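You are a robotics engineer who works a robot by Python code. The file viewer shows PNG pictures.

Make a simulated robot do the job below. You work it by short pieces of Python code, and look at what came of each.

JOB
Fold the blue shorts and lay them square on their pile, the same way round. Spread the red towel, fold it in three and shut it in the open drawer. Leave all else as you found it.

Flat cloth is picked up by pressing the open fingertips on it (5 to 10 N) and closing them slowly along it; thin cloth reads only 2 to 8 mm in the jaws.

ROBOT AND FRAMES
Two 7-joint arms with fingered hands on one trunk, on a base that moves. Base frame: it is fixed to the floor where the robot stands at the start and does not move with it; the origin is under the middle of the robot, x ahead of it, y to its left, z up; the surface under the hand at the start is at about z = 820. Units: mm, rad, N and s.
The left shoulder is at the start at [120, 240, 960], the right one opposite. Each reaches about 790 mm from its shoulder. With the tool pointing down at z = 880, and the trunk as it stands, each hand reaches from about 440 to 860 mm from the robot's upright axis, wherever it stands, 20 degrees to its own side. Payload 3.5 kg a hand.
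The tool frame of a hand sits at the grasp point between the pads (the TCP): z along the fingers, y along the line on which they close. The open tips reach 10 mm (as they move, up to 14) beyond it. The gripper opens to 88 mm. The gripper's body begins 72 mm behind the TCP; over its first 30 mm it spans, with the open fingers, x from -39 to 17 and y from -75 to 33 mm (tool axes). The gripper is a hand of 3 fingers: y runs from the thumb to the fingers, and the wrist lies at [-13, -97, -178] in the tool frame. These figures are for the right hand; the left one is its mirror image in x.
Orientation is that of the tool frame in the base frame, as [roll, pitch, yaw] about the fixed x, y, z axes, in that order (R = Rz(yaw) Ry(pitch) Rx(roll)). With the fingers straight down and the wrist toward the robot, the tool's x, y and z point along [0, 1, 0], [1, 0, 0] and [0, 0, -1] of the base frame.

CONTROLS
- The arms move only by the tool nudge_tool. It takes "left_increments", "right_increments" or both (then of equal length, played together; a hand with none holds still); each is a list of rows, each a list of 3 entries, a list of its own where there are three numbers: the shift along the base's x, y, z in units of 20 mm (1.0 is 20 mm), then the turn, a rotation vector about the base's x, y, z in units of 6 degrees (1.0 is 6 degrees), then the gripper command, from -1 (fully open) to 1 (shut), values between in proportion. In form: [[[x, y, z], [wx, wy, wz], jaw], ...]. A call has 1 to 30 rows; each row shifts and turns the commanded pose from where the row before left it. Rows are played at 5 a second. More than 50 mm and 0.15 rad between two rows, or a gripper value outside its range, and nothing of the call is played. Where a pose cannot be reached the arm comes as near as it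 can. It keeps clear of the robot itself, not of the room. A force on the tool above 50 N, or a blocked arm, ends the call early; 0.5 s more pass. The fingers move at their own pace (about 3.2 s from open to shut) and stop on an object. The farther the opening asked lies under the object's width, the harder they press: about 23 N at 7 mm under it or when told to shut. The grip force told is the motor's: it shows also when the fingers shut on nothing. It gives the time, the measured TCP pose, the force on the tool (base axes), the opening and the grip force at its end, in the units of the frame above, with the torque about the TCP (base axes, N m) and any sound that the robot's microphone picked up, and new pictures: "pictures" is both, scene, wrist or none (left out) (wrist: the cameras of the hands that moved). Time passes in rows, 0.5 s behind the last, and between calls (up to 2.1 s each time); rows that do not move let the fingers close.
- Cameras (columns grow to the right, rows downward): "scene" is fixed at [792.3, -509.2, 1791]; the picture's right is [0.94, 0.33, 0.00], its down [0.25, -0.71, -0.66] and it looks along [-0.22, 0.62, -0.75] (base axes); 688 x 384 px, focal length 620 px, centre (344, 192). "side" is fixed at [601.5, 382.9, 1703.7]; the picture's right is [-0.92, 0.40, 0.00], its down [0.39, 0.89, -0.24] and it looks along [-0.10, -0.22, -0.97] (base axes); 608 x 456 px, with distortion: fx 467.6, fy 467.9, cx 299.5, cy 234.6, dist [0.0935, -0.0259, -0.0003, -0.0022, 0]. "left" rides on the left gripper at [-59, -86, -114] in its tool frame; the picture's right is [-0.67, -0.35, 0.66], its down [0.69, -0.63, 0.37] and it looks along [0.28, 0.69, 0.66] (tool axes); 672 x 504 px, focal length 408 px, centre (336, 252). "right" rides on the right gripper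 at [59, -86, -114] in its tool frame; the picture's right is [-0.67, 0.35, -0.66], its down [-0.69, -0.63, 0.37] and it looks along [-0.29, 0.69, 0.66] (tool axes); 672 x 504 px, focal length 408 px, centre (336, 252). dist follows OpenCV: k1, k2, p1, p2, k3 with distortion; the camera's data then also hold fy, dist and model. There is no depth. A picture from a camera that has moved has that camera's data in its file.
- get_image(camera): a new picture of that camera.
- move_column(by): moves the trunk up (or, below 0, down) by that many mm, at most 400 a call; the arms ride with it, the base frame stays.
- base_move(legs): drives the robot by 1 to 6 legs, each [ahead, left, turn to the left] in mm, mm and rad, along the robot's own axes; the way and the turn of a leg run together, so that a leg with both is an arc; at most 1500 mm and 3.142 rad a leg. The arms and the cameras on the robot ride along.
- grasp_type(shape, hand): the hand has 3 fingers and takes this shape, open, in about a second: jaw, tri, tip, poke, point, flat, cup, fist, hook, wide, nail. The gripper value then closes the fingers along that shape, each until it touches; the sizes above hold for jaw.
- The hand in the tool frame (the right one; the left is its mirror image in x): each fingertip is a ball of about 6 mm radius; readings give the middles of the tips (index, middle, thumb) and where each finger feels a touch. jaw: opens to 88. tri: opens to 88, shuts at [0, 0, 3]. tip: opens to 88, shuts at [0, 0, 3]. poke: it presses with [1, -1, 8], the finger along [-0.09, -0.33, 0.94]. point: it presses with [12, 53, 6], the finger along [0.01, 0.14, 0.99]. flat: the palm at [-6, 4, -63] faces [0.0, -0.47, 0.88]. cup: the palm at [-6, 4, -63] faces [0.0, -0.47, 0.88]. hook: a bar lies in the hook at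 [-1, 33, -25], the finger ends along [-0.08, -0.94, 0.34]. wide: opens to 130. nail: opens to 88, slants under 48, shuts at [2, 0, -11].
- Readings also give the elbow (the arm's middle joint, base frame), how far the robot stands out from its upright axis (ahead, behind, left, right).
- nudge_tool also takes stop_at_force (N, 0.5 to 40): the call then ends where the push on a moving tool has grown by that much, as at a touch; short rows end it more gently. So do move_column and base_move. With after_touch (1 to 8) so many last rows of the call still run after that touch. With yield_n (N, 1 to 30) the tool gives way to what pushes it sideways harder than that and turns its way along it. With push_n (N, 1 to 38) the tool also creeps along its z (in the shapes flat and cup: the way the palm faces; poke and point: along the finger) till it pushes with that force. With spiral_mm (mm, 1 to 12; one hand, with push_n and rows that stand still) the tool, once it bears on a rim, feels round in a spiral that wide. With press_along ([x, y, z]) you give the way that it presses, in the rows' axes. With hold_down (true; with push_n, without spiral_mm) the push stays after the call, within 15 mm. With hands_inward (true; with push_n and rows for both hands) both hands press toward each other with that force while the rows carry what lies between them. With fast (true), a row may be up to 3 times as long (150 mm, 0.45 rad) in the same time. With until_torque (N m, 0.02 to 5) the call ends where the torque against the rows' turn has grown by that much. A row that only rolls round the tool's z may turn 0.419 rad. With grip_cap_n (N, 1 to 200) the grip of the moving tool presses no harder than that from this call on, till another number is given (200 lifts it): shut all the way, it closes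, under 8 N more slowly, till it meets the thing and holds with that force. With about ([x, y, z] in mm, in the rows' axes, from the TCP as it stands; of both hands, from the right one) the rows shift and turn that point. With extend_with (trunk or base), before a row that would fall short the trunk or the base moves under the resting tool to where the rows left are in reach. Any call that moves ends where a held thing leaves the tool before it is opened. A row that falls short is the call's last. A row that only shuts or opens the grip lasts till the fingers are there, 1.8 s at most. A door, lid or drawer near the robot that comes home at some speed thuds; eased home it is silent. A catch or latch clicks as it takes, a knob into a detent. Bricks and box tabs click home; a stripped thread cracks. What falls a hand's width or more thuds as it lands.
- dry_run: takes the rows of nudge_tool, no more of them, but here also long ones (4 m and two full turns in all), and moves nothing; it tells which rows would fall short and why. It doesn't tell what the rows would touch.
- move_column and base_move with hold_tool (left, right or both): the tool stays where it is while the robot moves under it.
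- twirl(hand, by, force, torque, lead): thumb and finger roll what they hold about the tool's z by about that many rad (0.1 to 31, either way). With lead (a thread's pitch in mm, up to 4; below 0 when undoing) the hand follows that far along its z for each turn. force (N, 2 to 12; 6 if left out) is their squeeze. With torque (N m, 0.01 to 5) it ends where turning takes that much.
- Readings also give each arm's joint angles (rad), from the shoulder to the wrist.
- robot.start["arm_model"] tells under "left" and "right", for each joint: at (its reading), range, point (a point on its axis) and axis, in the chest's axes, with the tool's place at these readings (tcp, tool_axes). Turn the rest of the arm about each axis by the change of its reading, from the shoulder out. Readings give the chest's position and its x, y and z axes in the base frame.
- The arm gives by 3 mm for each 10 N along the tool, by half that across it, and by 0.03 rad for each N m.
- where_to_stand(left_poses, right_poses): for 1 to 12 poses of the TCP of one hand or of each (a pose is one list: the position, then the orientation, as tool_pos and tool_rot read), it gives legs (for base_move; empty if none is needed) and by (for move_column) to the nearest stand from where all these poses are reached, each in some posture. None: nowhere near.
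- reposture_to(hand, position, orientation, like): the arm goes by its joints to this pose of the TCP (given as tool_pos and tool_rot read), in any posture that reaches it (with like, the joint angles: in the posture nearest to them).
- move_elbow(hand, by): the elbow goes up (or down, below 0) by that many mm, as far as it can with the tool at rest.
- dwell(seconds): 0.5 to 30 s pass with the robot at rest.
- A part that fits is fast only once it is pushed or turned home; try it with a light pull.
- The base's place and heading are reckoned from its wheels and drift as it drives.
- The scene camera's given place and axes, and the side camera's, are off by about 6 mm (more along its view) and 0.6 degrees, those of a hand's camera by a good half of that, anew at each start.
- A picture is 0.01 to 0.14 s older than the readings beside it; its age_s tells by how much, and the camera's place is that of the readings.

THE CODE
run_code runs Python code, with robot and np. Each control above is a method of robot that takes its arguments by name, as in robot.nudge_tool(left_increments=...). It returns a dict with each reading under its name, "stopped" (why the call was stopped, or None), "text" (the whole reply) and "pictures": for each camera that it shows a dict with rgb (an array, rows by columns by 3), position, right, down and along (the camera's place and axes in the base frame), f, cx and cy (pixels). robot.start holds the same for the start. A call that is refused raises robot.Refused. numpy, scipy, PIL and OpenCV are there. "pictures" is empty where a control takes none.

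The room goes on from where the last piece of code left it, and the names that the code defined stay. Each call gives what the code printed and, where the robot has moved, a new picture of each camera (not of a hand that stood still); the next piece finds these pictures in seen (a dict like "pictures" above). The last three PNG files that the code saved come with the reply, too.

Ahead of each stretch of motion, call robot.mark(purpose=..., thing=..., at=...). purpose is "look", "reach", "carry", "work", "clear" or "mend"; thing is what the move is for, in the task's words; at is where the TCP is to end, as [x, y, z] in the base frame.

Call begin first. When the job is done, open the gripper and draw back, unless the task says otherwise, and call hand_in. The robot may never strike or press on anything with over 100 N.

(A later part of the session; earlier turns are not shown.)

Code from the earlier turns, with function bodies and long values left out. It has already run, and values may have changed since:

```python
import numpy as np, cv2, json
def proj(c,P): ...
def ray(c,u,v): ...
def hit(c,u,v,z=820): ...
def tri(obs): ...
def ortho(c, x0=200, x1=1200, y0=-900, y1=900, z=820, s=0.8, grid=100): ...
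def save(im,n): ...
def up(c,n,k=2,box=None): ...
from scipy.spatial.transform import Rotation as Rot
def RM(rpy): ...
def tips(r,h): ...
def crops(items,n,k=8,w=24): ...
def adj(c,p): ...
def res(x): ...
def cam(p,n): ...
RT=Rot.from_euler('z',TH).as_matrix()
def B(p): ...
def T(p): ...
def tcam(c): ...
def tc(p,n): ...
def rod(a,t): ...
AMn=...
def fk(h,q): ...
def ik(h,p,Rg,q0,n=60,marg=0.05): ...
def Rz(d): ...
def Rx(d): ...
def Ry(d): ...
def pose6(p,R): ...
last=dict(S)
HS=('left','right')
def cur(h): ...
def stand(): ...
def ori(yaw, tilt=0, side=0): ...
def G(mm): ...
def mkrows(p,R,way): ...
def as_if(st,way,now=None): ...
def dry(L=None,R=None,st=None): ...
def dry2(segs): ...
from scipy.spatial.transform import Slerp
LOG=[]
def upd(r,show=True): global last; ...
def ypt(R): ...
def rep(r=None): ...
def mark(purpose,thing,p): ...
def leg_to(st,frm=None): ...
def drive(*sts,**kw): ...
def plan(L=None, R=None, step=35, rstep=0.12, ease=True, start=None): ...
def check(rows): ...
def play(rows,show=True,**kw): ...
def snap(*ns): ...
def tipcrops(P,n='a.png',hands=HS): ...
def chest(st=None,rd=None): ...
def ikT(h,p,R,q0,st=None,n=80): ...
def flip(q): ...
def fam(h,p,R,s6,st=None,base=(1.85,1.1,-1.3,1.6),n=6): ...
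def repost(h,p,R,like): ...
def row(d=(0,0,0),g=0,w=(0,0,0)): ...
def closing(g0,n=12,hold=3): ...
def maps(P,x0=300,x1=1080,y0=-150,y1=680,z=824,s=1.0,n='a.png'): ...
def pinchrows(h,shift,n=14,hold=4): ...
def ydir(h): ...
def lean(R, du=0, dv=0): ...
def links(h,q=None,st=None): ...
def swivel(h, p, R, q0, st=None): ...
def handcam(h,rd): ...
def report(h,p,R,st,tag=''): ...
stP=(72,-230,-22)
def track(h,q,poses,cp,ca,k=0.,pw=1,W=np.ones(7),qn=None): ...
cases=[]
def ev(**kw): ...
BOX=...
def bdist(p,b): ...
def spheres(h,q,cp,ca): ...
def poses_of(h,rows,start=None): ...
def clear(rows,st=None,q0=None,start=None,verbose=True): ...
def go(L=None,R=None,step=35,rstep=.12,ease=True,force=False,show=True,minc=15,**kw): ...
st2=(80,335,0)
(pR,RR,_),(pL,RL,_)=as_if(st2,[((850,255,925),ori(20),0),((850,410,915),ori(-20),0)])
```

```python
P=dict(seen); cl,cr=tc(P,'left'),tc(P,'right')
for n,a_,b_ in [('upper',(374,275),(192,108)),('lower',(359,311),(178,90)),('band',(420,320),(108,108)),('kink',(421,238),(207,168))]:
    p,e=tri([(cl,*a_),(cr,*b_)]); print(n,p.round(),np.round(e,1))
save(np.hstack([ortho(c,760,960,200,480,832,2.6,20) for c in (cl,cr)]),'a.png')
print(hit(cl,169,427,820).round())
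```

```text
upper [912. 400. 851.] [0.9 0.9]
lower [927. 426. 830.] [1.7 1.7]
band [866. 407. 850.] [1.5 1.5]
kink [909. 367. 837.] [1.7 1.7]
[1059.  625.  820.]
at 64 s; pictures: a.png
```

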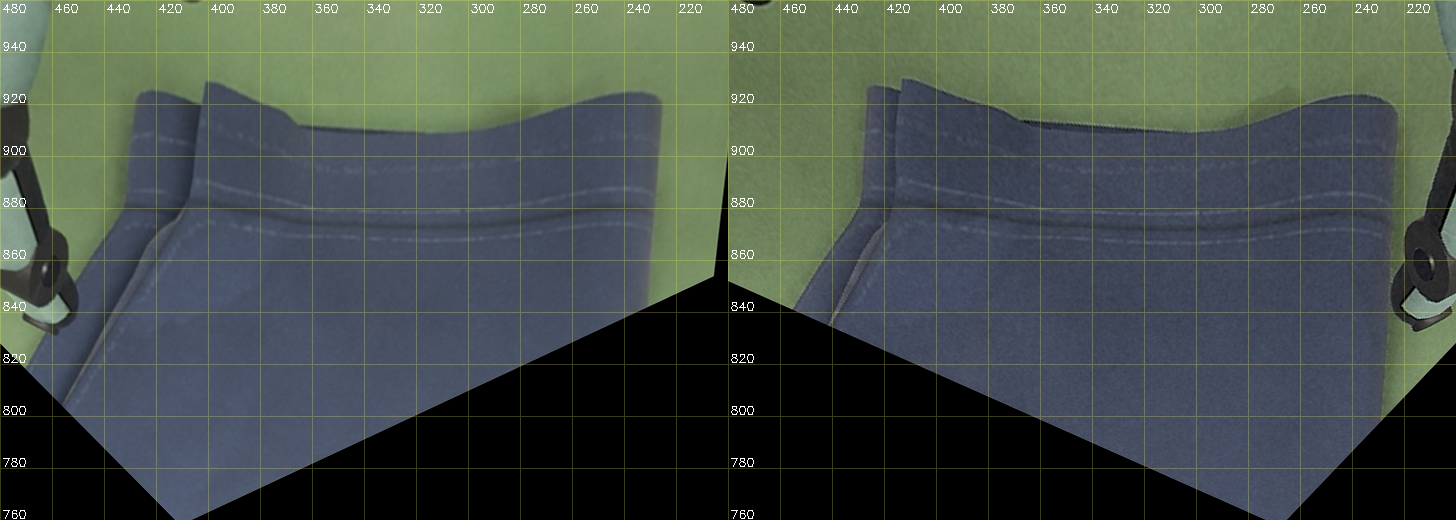

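```python
g=G(70)
r=go(L=[((861,397,880),ori(-20),g),((861.5,396,850),ori(-20),g)],R=[((861,267,880),ori(20),g),((861.5,268,850),ori(20),g)],step=25)
r=play({h:[row((0,0,-4),g)]*2+[row(g=g)]*7 for h in HS},push_n=8)
r=play({h:pinchrows(h,-29*ydir(h),n=16) for h in HS},push_n=8)
print(last['left_fingertips'],last['right_fingertips'])
```

```text
t 65.7 stopped: None stand [ 78.3 340.7   0.4] chest [31.0, 376.3, 974.3]
  left [861.5 395.5 850.1] [-20.    0.   -0.2] F [-0.4 -2.  -1.6] gap 71.0 grip 0.1 q [1.99, 0.57, -1.29, 0.78, 1.76, -1.21, 0.67]
  right [861.2 268.3 850.1] [20.1  0.3  0.1] F [ 1.6  3.5 -2.3] gap 69.0 grip 0.0 q [2.0, 0.66, -1.35, 0.87, 1.78, -1.18, 0.68]
  > left joints allow a turn about the tool's z of: [0.349, -0.873]
  > right joints allow a turn about the tool's z of: [0.873, -0.524]
  > stops so far: 1
t 67.6 stopped: None stand [ 78.3 340.7   0.4] chest [29.1, 375.6, 974.5]
  left [861.8 395.9 832.9] [-19.9   0.6  -0.1] F [ 2.4 -0.2  7.1] gap 70.1 grip 0.0 q [1.96, 0.57, -1.29, 0.79, 1.72, -1.17, 0.67]
  right [861.2 268.2 834.3] [20.   0.8 -0.2] F [1.7 1.4 9.3] gap 69.6 grip 0.1 q [1.97, 0.65, -1.35, 0.87, 1.75, -1.14, 0.69]
  > left_mean force: [1.84, 0.26, 6.72]
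  > right_mean force: [0.82, 1.68, 7.02]
  > left joints allow a turn about the tool's z of: [0.349, -0.873]
  > right joints allow a turn about the tool's z of: [1.047, -0.524]
  > stops so far: 1
t 72.1 stopped: None stand [ 78.3 340.7   0.4] chest [29.3, 375.6, 974.5]
  left [833.5 402.8 834.3] [-20.3   0.5  -0.4] F [ 2.4 -8.2  8.6] gap 9.1 grip 22.6 q [1.94, 0.7, -1.31, 1.06, 1.68, -1.19, 0.83]
  right [833.  260.6 836. ] [20.1  0.7  0.1] F [4.2 9.1 6.5] gap 11.6 grip 23.0 q [1.96, 0.78, -1.38, 1.12, 1.7, -1.15, 0.84]
  > left_mean force: [6.11, -9.56, 8.21]
  > right_mean force: [0.38, 12.52, 7.98]
  > left joints allow a turn about the tool's z of: [0.698, -1.222]
  > right joints allow a turn about the tool's z of: [1.222, -0.873]
  > stops so far: 1
[[-4.2, 12.6, 4.1], [9.6, 7.8, 1.7], [-6.1, -1.9, -1.2]] [[6.5, 14.6, 3.3], [-8.0, 11.5, 3.1], [3.2, -1.7, 0.4]]
at 72 s; pictures: scene, right, left, side
```

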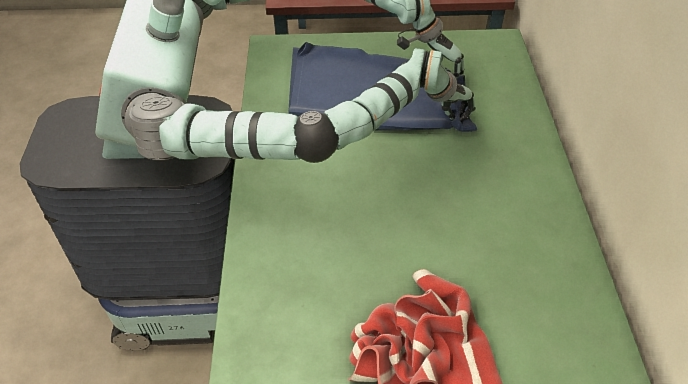

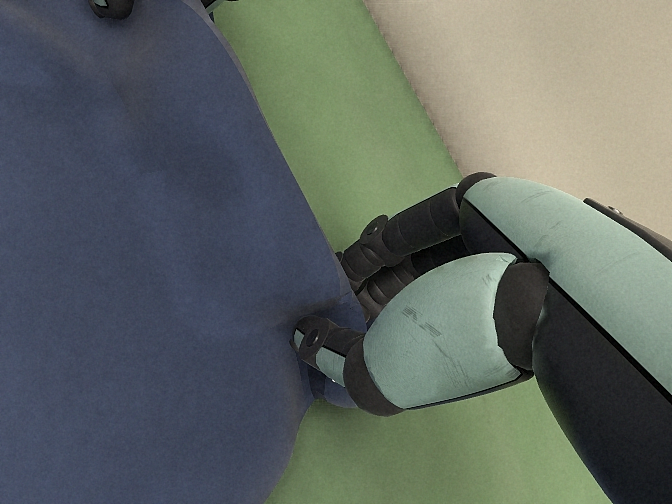

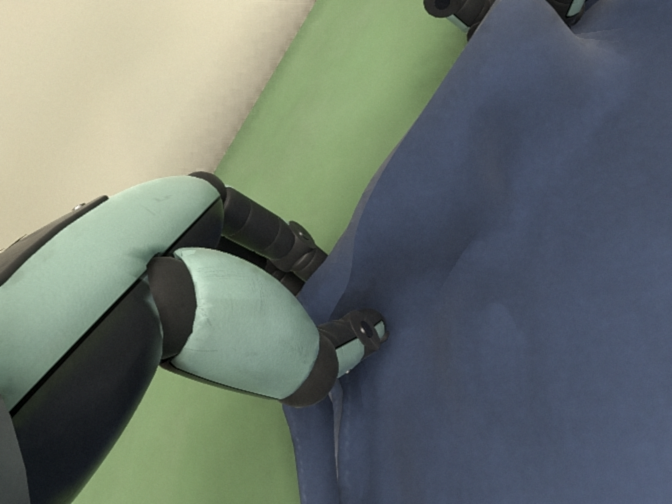

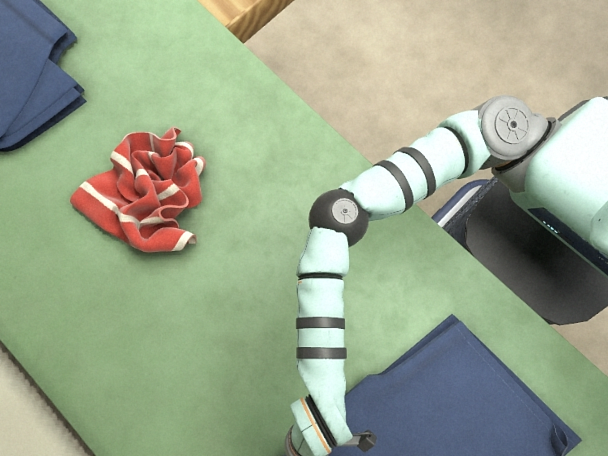

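```python
mark('work','blue shorts',(515,395,850))
pl,_=cur('left');pr,_=cur('right')
def both(us,vl,vr,yl=-20,yr=20,g=1):
    L=[((u,vl+(dv if True else 0),z),lean(ori(yl),t),g) for u,z,t,dv in us]; R=[((u,vr+dv,z),lean(ori(yr),t),g) for u,z,t,dv in us]; return L,R
L=[((831,398,852),ori(-20),1),((812,398,895),ori(-20),1),((768,400,942),lean(ori(-20),8),1)]
R=[((831,265,852),ori(20),1),((812,266,895),ori(20),1),((768,268,942),lean(ori(20),8),1)]
r=go(L,R,step=16)
```

```text
t 74.8 stopped: None stand [ 78.3 340.7   0.4] chest [31.0, 376.4, 974.2]
  left [768.9 403.1 936.3] [-20.    7.    3.1] F [ 0.6 -2.9 -2.2] gap 3.5 grip 22.9 q [2.1, 0.93, -1.3, 1.52, 1.65, -1.37, 1.18]
  right [768.4 265.7 936.7] [20.2  6.9 -2.9] F [ 1.2  4.  -1.8] gap 9.0 grip 22.7 q [2.13, 0.99, -1.35, 1.55, 1.67, -1.32, 1.16]
  > left joints allow a turn about the tool's z of: [1.571, -1.745]
  > right joints allow a turn about the tool's z of: [1.92, -1.571]
  > stops so far: 1
at 75 s; pictures: scene, right, left, side
```

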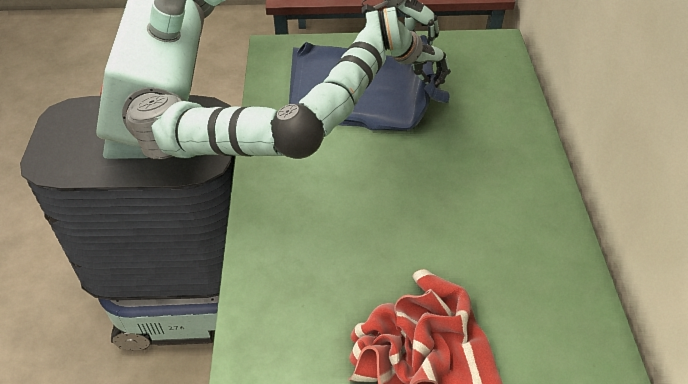

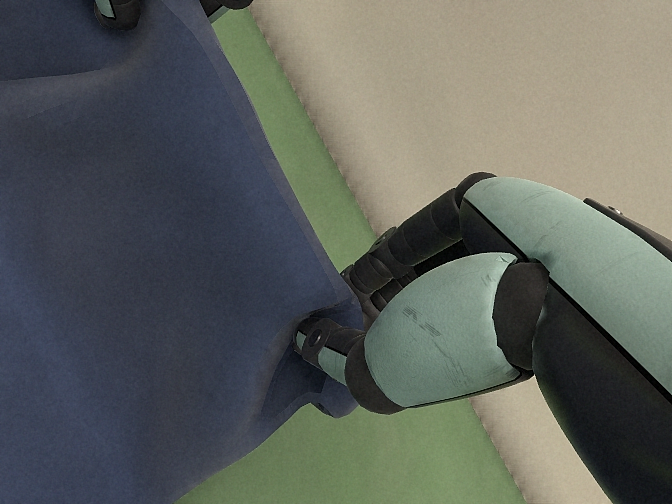

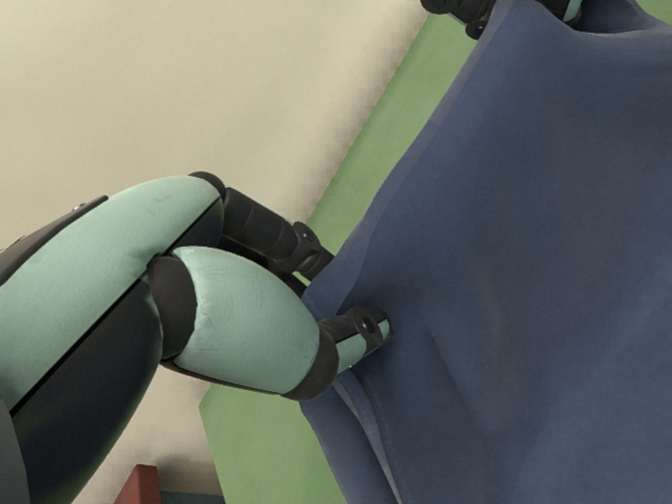

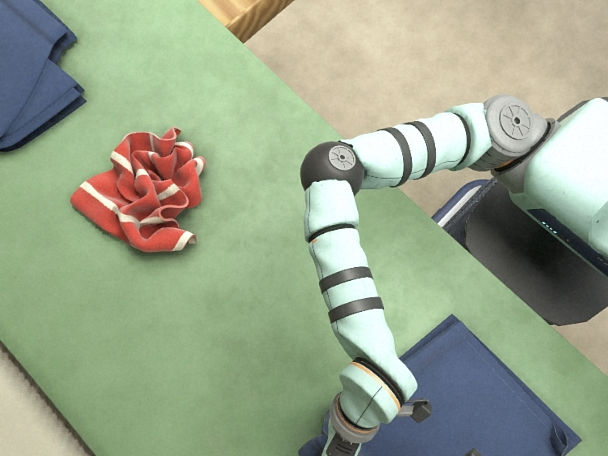

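```python
a=stand(); r=drive((a[0]-195,a[1]+12,0))
```

```text
t 77.0 stopped: None stand [-1.166e+02  3.485e+02  1.000e-01] chest [-154.7, 315.9, 974.1]
  left [574.3 412.7 935.4] [-20.1   6.9   3.1] F [-0.1 -2.7 -2.5] gap 3.4 grip 23.0 q [2.1, 0.93, -1.3, 1.52, 1.65, -1.37, 1.18]
  right [573.4 274.1 935.8] [20.   6.8 -3. ] F [ 1.3  0.9 -0.1] gap 6.5 grip 22.7 q [2.13, 0.99, -1.36, 1.55, 1.67, -1.32, 1.16]
  > stops so far: 1
at 77 s; pictures: scene, right, left, side
```

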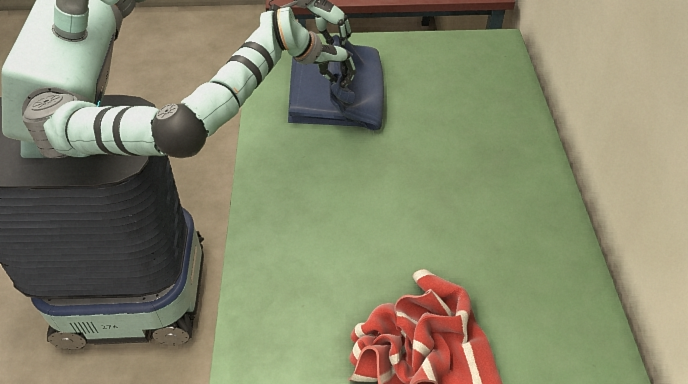

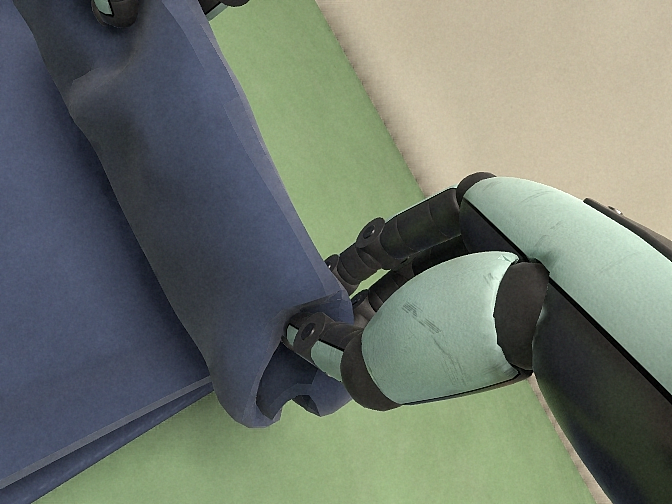

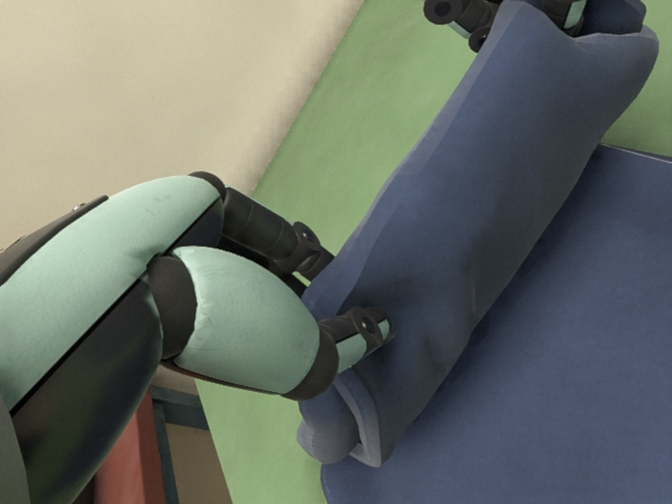

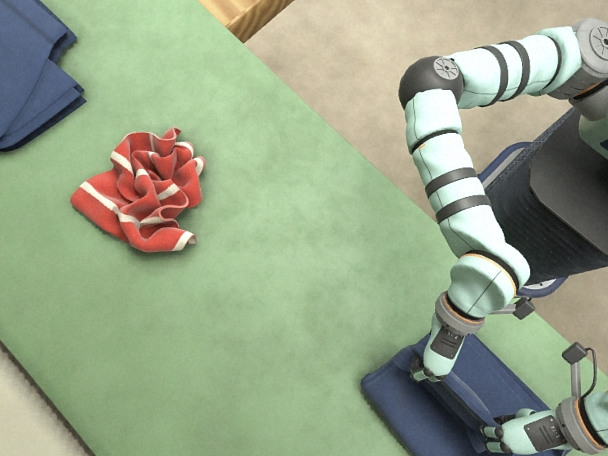

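```python
P=dict(seen); maps(P,y0=180,y1=640,s=1.7,x0=330,x1=760,z=834); up(P['scene'],'b.png',9,(270,10,410,140))
```

```text
at 77 s; pictures: a.png, b.png
```

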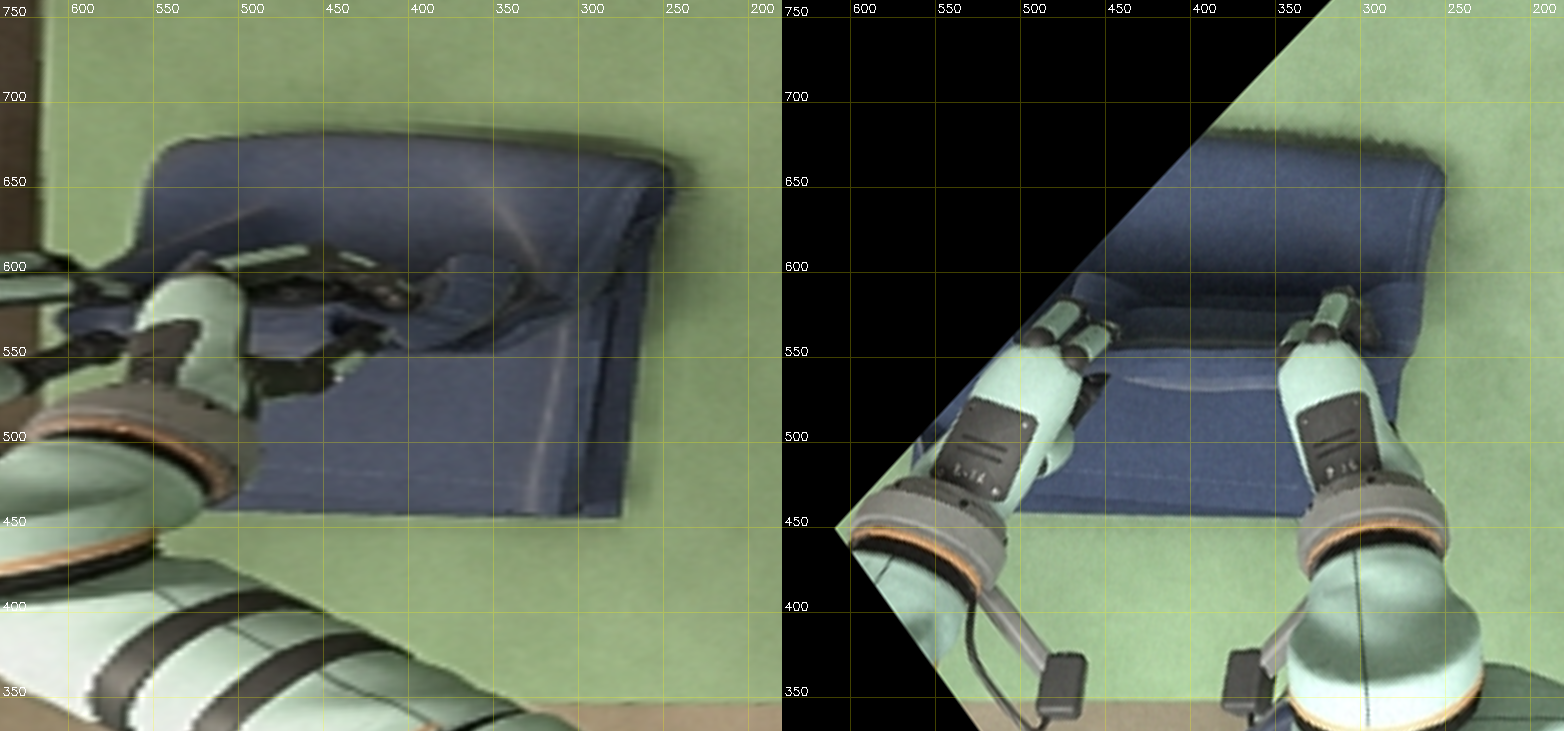

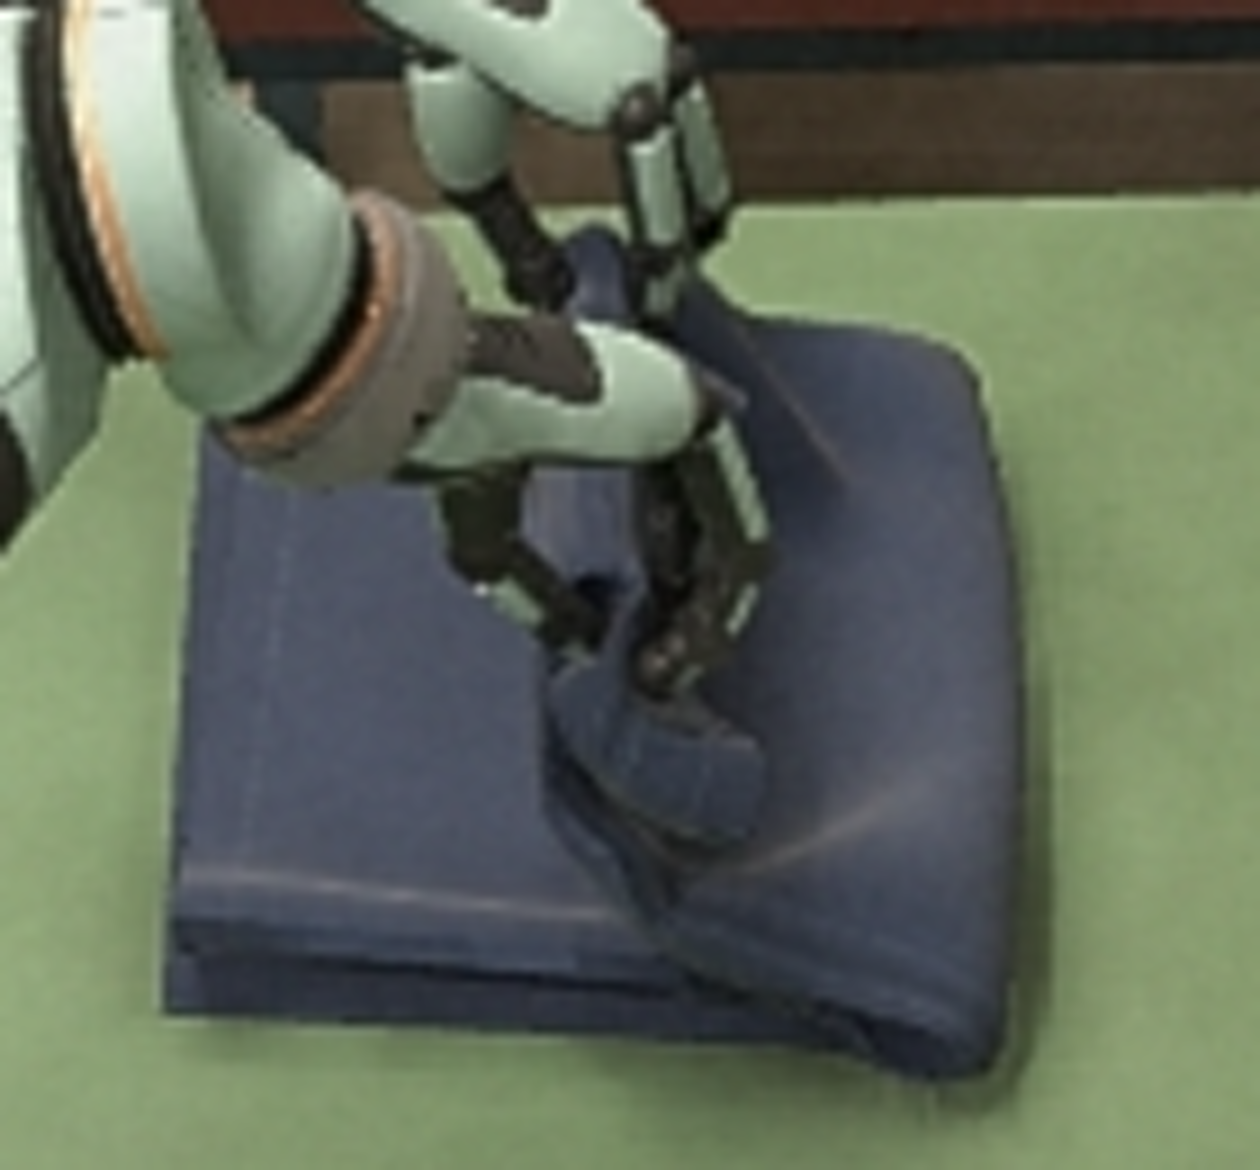

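```python
L=[((545,414,905),lean(ori(-20),14),1),((520,416,864),lean(ori(-20),20),1)]
R=[((545,277,905),lean(ori(20),14),1),((520,280,864),lean(ori(20),20),1)]
r=go(L,R,step=14)
P=snap('scene','side'); up(P['scene'],'b.png',9,(270,10,410,140))
```

```text
t 80.0 stopped: None stand [-1.165e+02  3.484e+02  1.000e-01] chest [-155.3, 315.6, 974.3]
  left [519.2 416.2 865.1] [-20.9  18.6   6.7] F [ 1.1 -1.7 -0.8] gap 3.4 grip 22.4 q [1.92, 1.05, -1.34, 2.0, 1.14, -1.36, 1.61]
  right [519.6 279.9 864.9] [21.5 18.6 -7. ] F [ 1.2  1.1 -1.6] gap 6.0 grip 23.5 q [1.96, 1.09, -1.4, 2.01, 1.13, -1.32, 1.62]
  > left joints allow a turn about the tool's z of: [2.967, -1.047]
  > right joints allow a turn about the tool's z of: [1.047, -2.967]
  > stops so far: 1
at 80 s; pictures: scene, right, left, side, b.png
```

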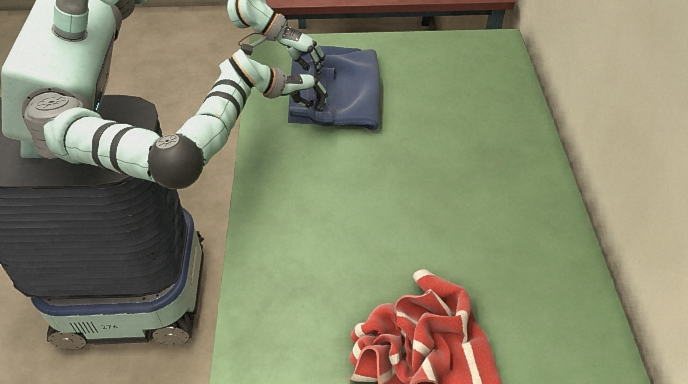

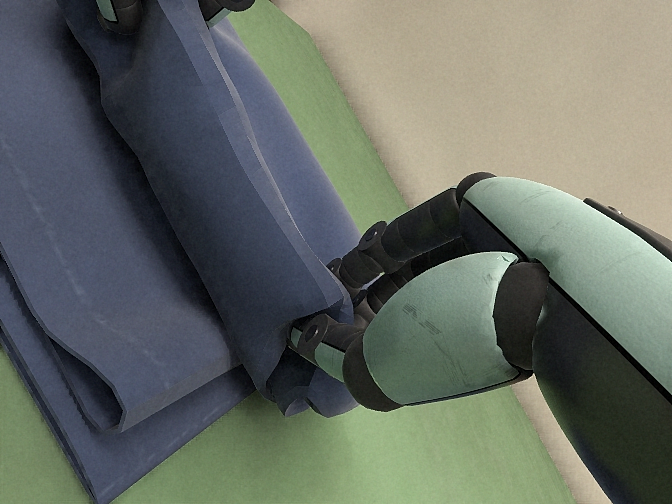

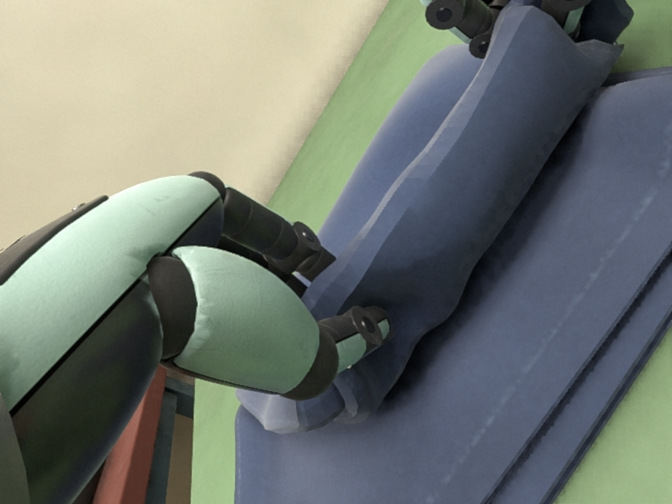

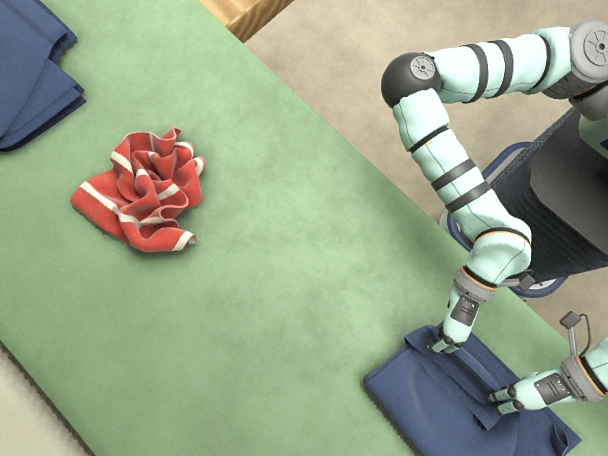

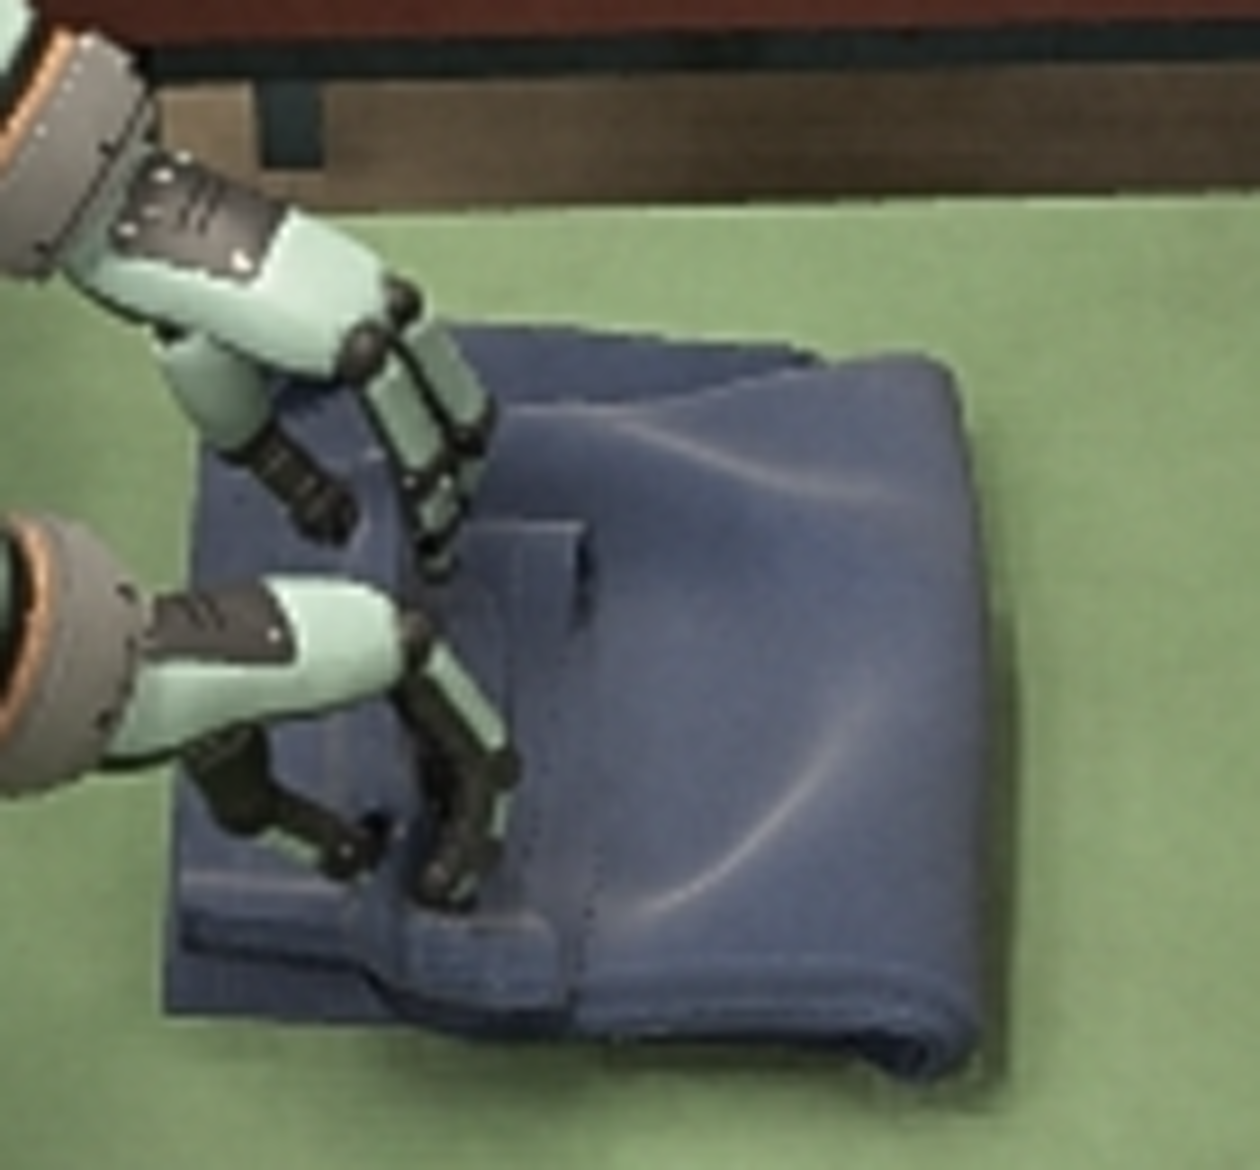

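```python
L=[((520,416,868),lean(ori(-20),16),G(30)),((530,412,876),lean(ori(-20),6),G(65)),((540,408,872),ori(-20),-1)]
R=[((520,280,868),lean(ori(20),16),G(30)),((530,283,876),lean(ori(20),6),G(65)),((540,286,872),ori(20),-1)]
r=go(L,R,step=2.5,rstep=.04,ease=False)
```

```text
t 82.8 stopped: None stand [-1.165e+02  3.484e+02  1.000e-01] chest [-154.9, 315.7, 973.9]
  left [540.6 407.5 871.2] [-20.4   0.2   0.5] F [-1.9 -1.7 -3.8] gap 82.3 grip 0.0 q [2.03, 0.94, -1.35, 1.62, 1.67, -1.35, 1.26]
  right [539.5 286.  871.1] [19.6  0.3  0. ] F [ 0.8 -0.3 -1.3] gap 82.3 grip 0.1 q [2.06, 0.98, -1.41, 1.66, 1.67, -1.3, 1.27]
  > left joints allow a turn about the tool's z of: [1.745, -1.396]
  > right joints allow a turn about the tool's z of: [1.396, -1.92]
  > stops so far: 1
at 83 s; pictures: scene, right, left, side
```

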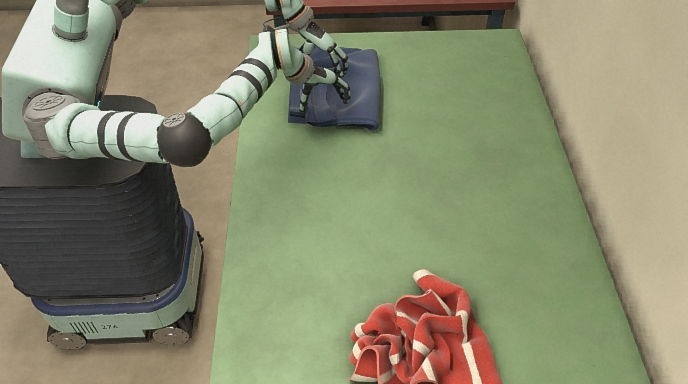

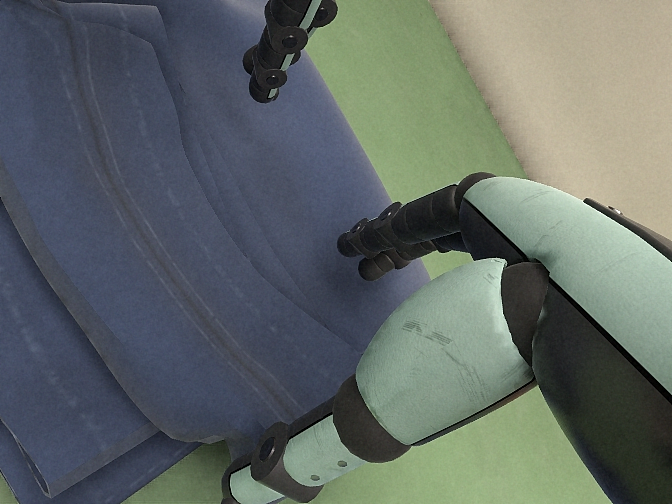

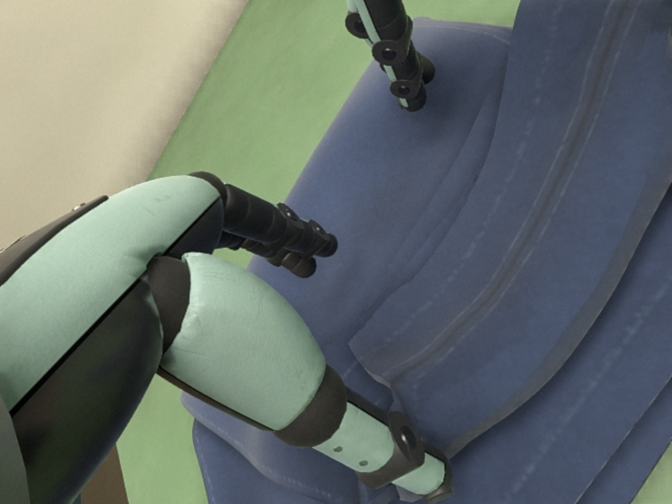

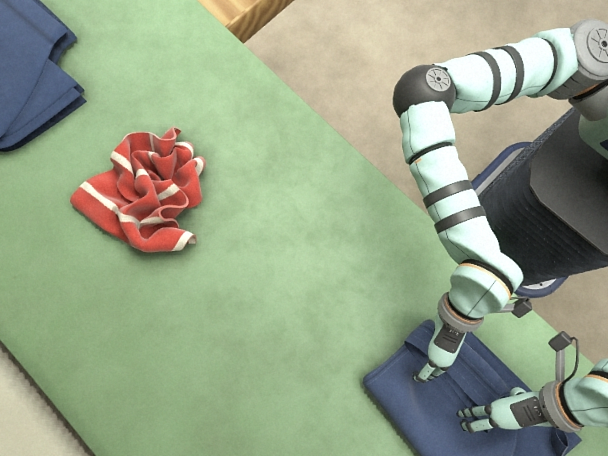

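```python
P=dict(seen); cl,cr=tc(P,'left'),tc(P,'right')
for n,a_,b_ in [('corner',(349,344),(158,7)),('band',(392,378),(70,5))]:
    p,e=tri([(cl,*a_),(cr,*b_)]); print(n,p.round(),np.round(e,1))
save(np.vstack([np.hstack([ortho(c,440,700,220,520,z,2.2,20) for c in (cl,cr)]) for z in (838,850)]),'a.png'); up(P['scene'],'b.png',9,(270,10,410,140))
```

```text
corner [534. 410. 882.] [4.9 4.9]
band [508. 409. 882.] [1.4 1.4]
at 83 s; pictures: a.png, b.png
```

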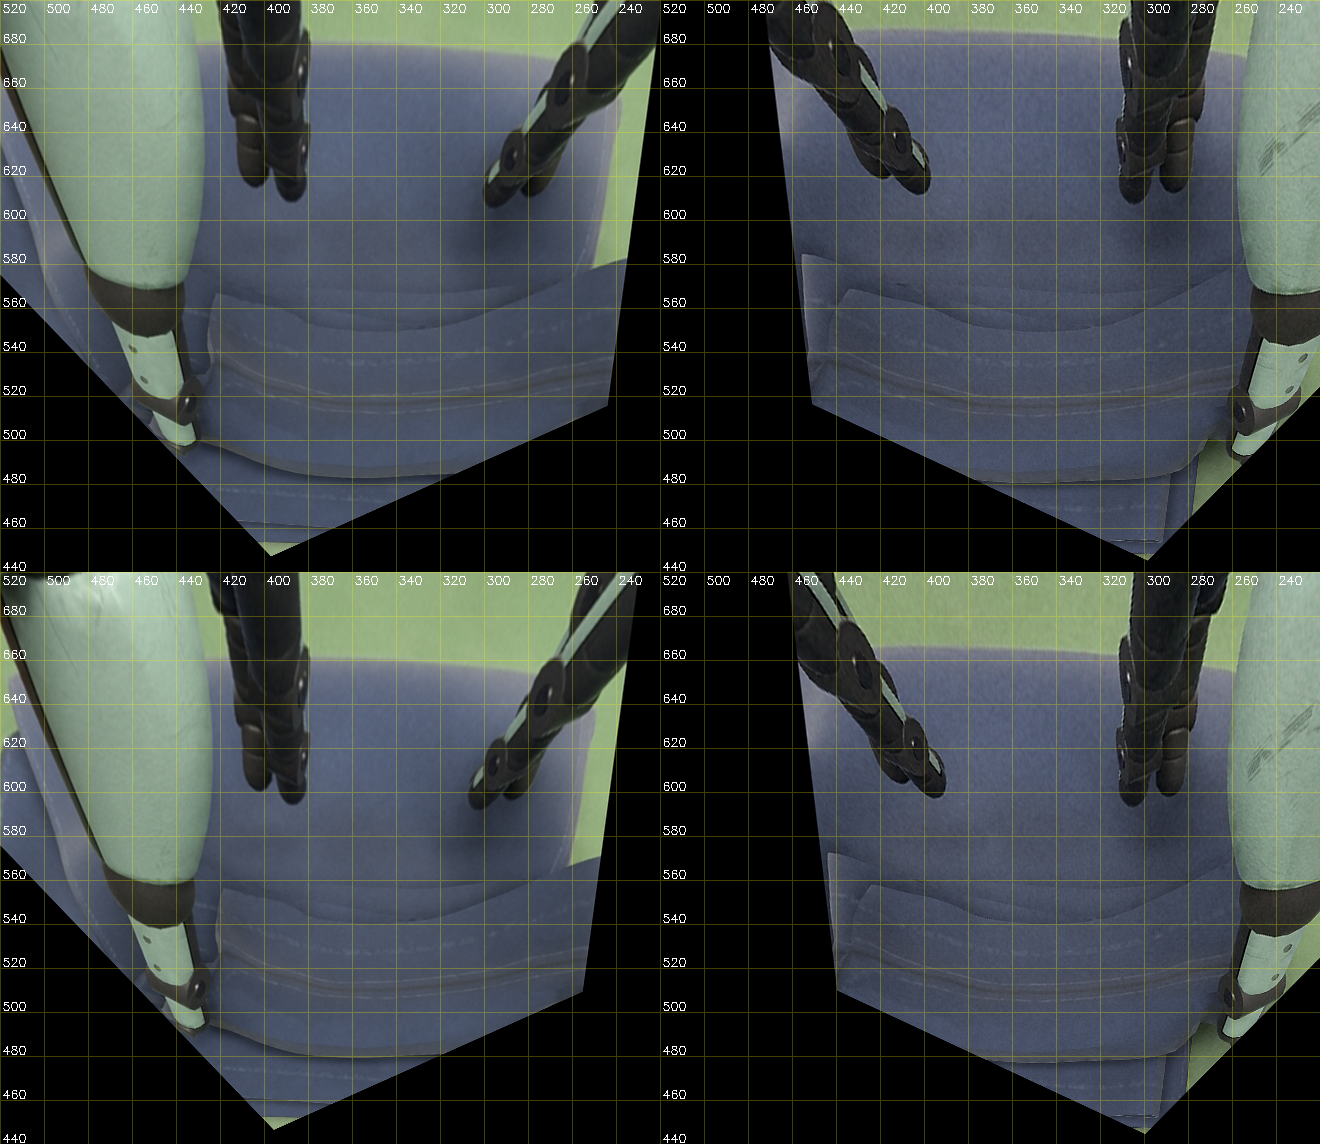

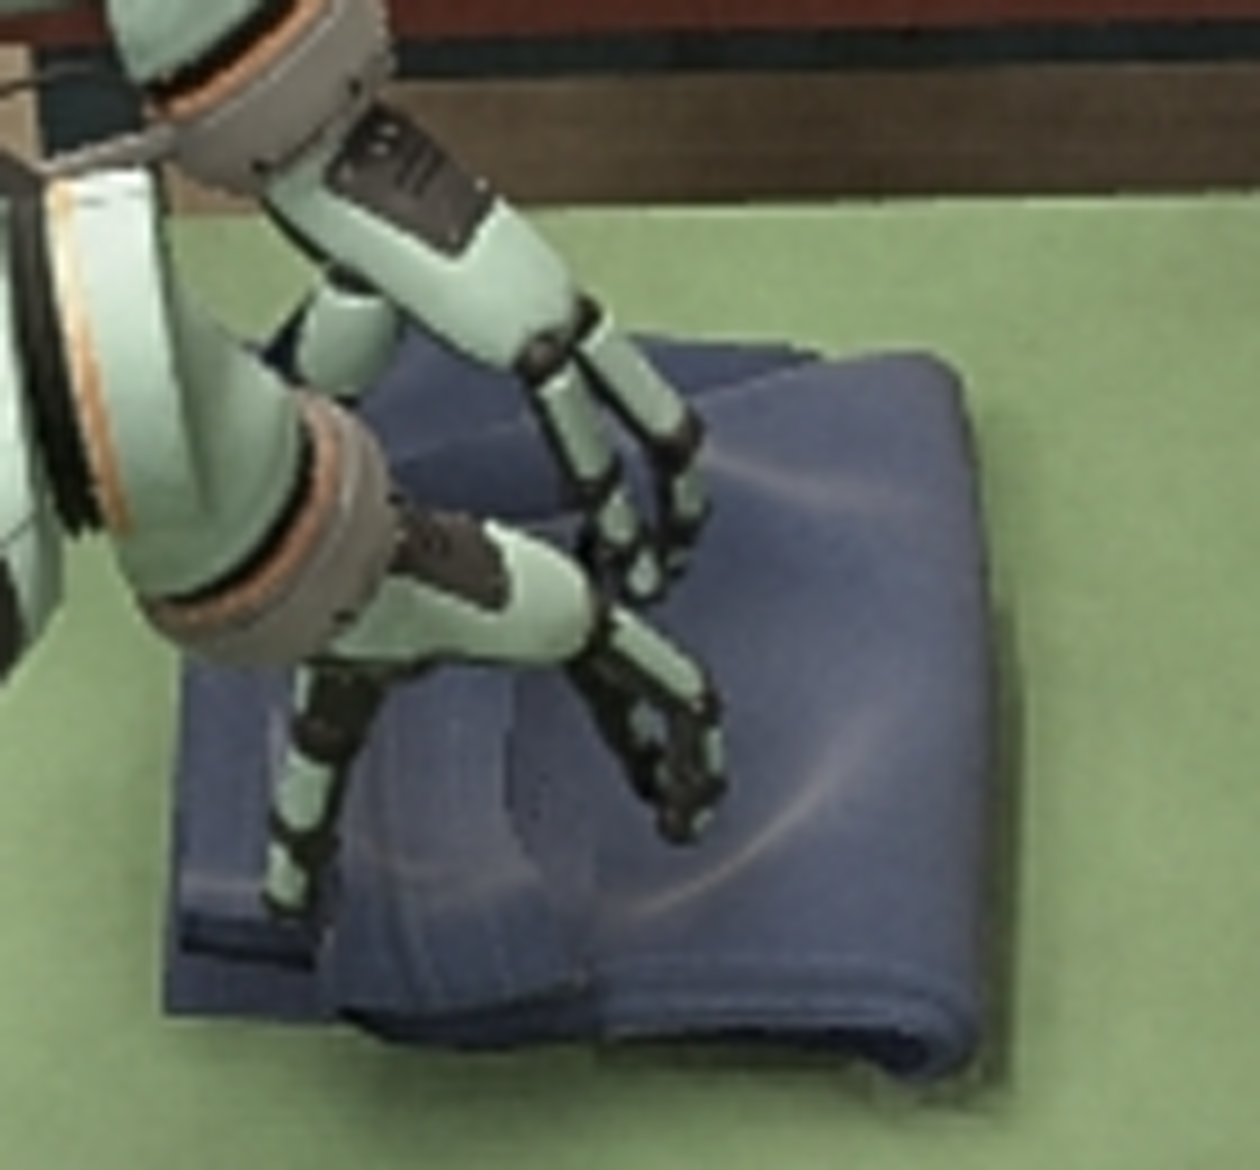

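```python
def byF(F,R,off=(0,50,2.5)): return np.array(F,float)-R@np.array(off,float)
mark('work','blue shorts',(385,410,870))
def stroke(v,yaw):
    R1=lean(ori(yaw),-22)
    return [(byF((584,v,853),R1),R1,-1),(byF((560,v,848),R1),R1,-1),(byF((500,v,848),R1),R1,-1),(byF((455,v,849),R1),R1,-1),(byF((428,v,848),R1),R1,-1)]
r=go(stroke(396,-20),stroke(300,20),step=11,rstep=.1,ease=False)
```

```text
t 87.8 stopped: None stand [-1.165e+02  3.484e+02  1.000e-01] chest [-155.3, 315.6, 973.9]
  left [384.7 414.1 868.7] [-21.3 -20.6  -8. ] F [-0.5 -1.  -0.2] gap 82.1 grip 0.1 q [2.11, 1.09, -1.37, 1.98, 2.13, -1.53, 1.52]
  right [385.8 283.8 868.2] [ 21.5 -20.8   7.7] F [2.5 0.7 0.5] gap 82.9 grip 0.1 q [2.14, 1.11, -1.42, 1.99, 2.14, -1.49, 1.49]
  > left joints allow a turn about the tool's z of: [1.571, -1.396]
  > right joints allow a turn about the tool's z of: [1.396, -1.571]
  > stops so far: 1
at 88 s; pictures: scene, right, left, side
```

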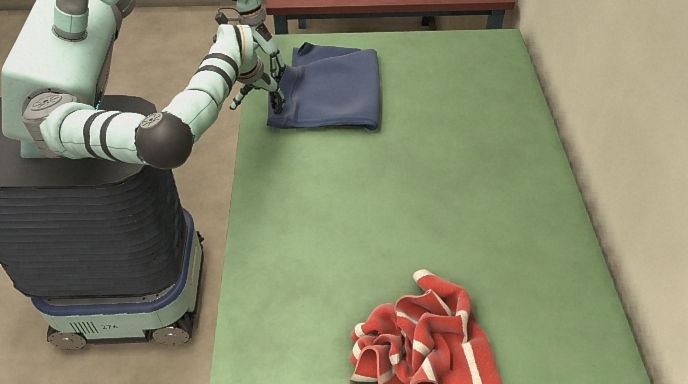

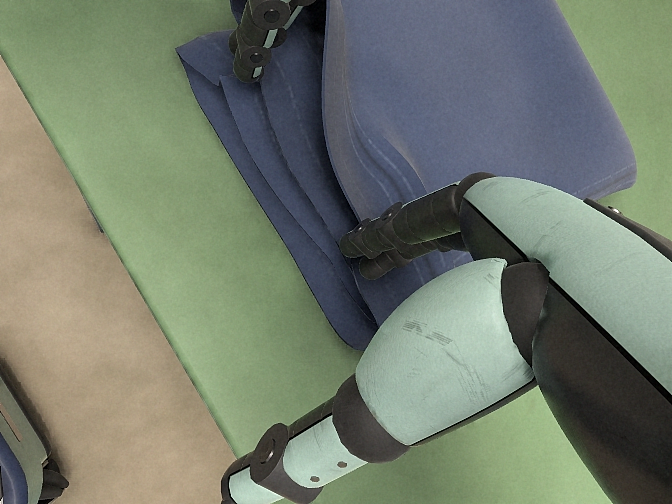

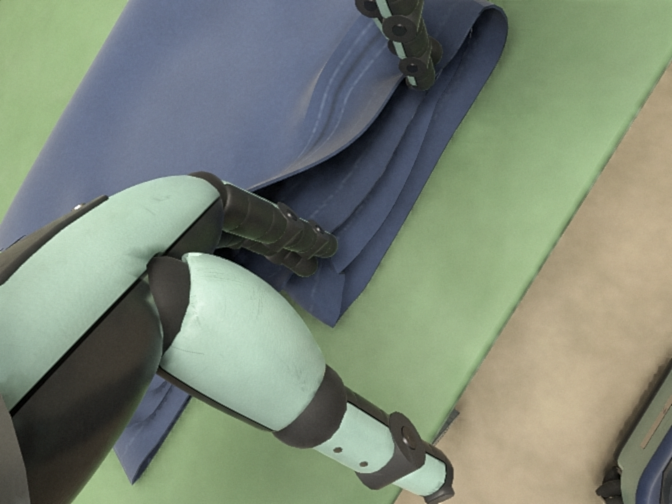

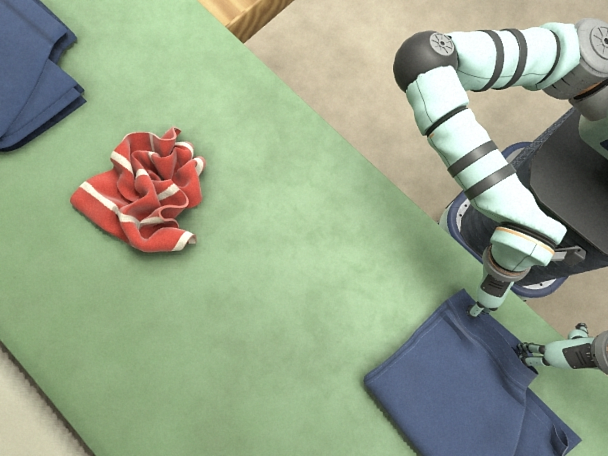

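```python
P=dict(seen); cl,cr=tc(P,'left'),tc(P,'right')
maps(P,y0=180,y1=640,s=1.7,x0=330,x1=760,z=834); up(P['scene'],'b.png',9,(250,20,410,140))
save(np.hstack([ortho(c,330,600,220,600,830,2,20) for c in (cl,cr)]),'c.png')
for n,a_,b_ in [('low corner',(333,327),(176,49)),('2nd',(338,273),(218,80))]:
    p,e=tri([(cl,*a_),(cr,*b_)]); print(n,p.round(),np.round(e,1))
```

```text
low corner [409. 428. 823.] [0.5 0.5]
2nd [417. 403. 831.] [0.5 0.5]
at 88 s; pictures: a.png, b.png, c.png
```

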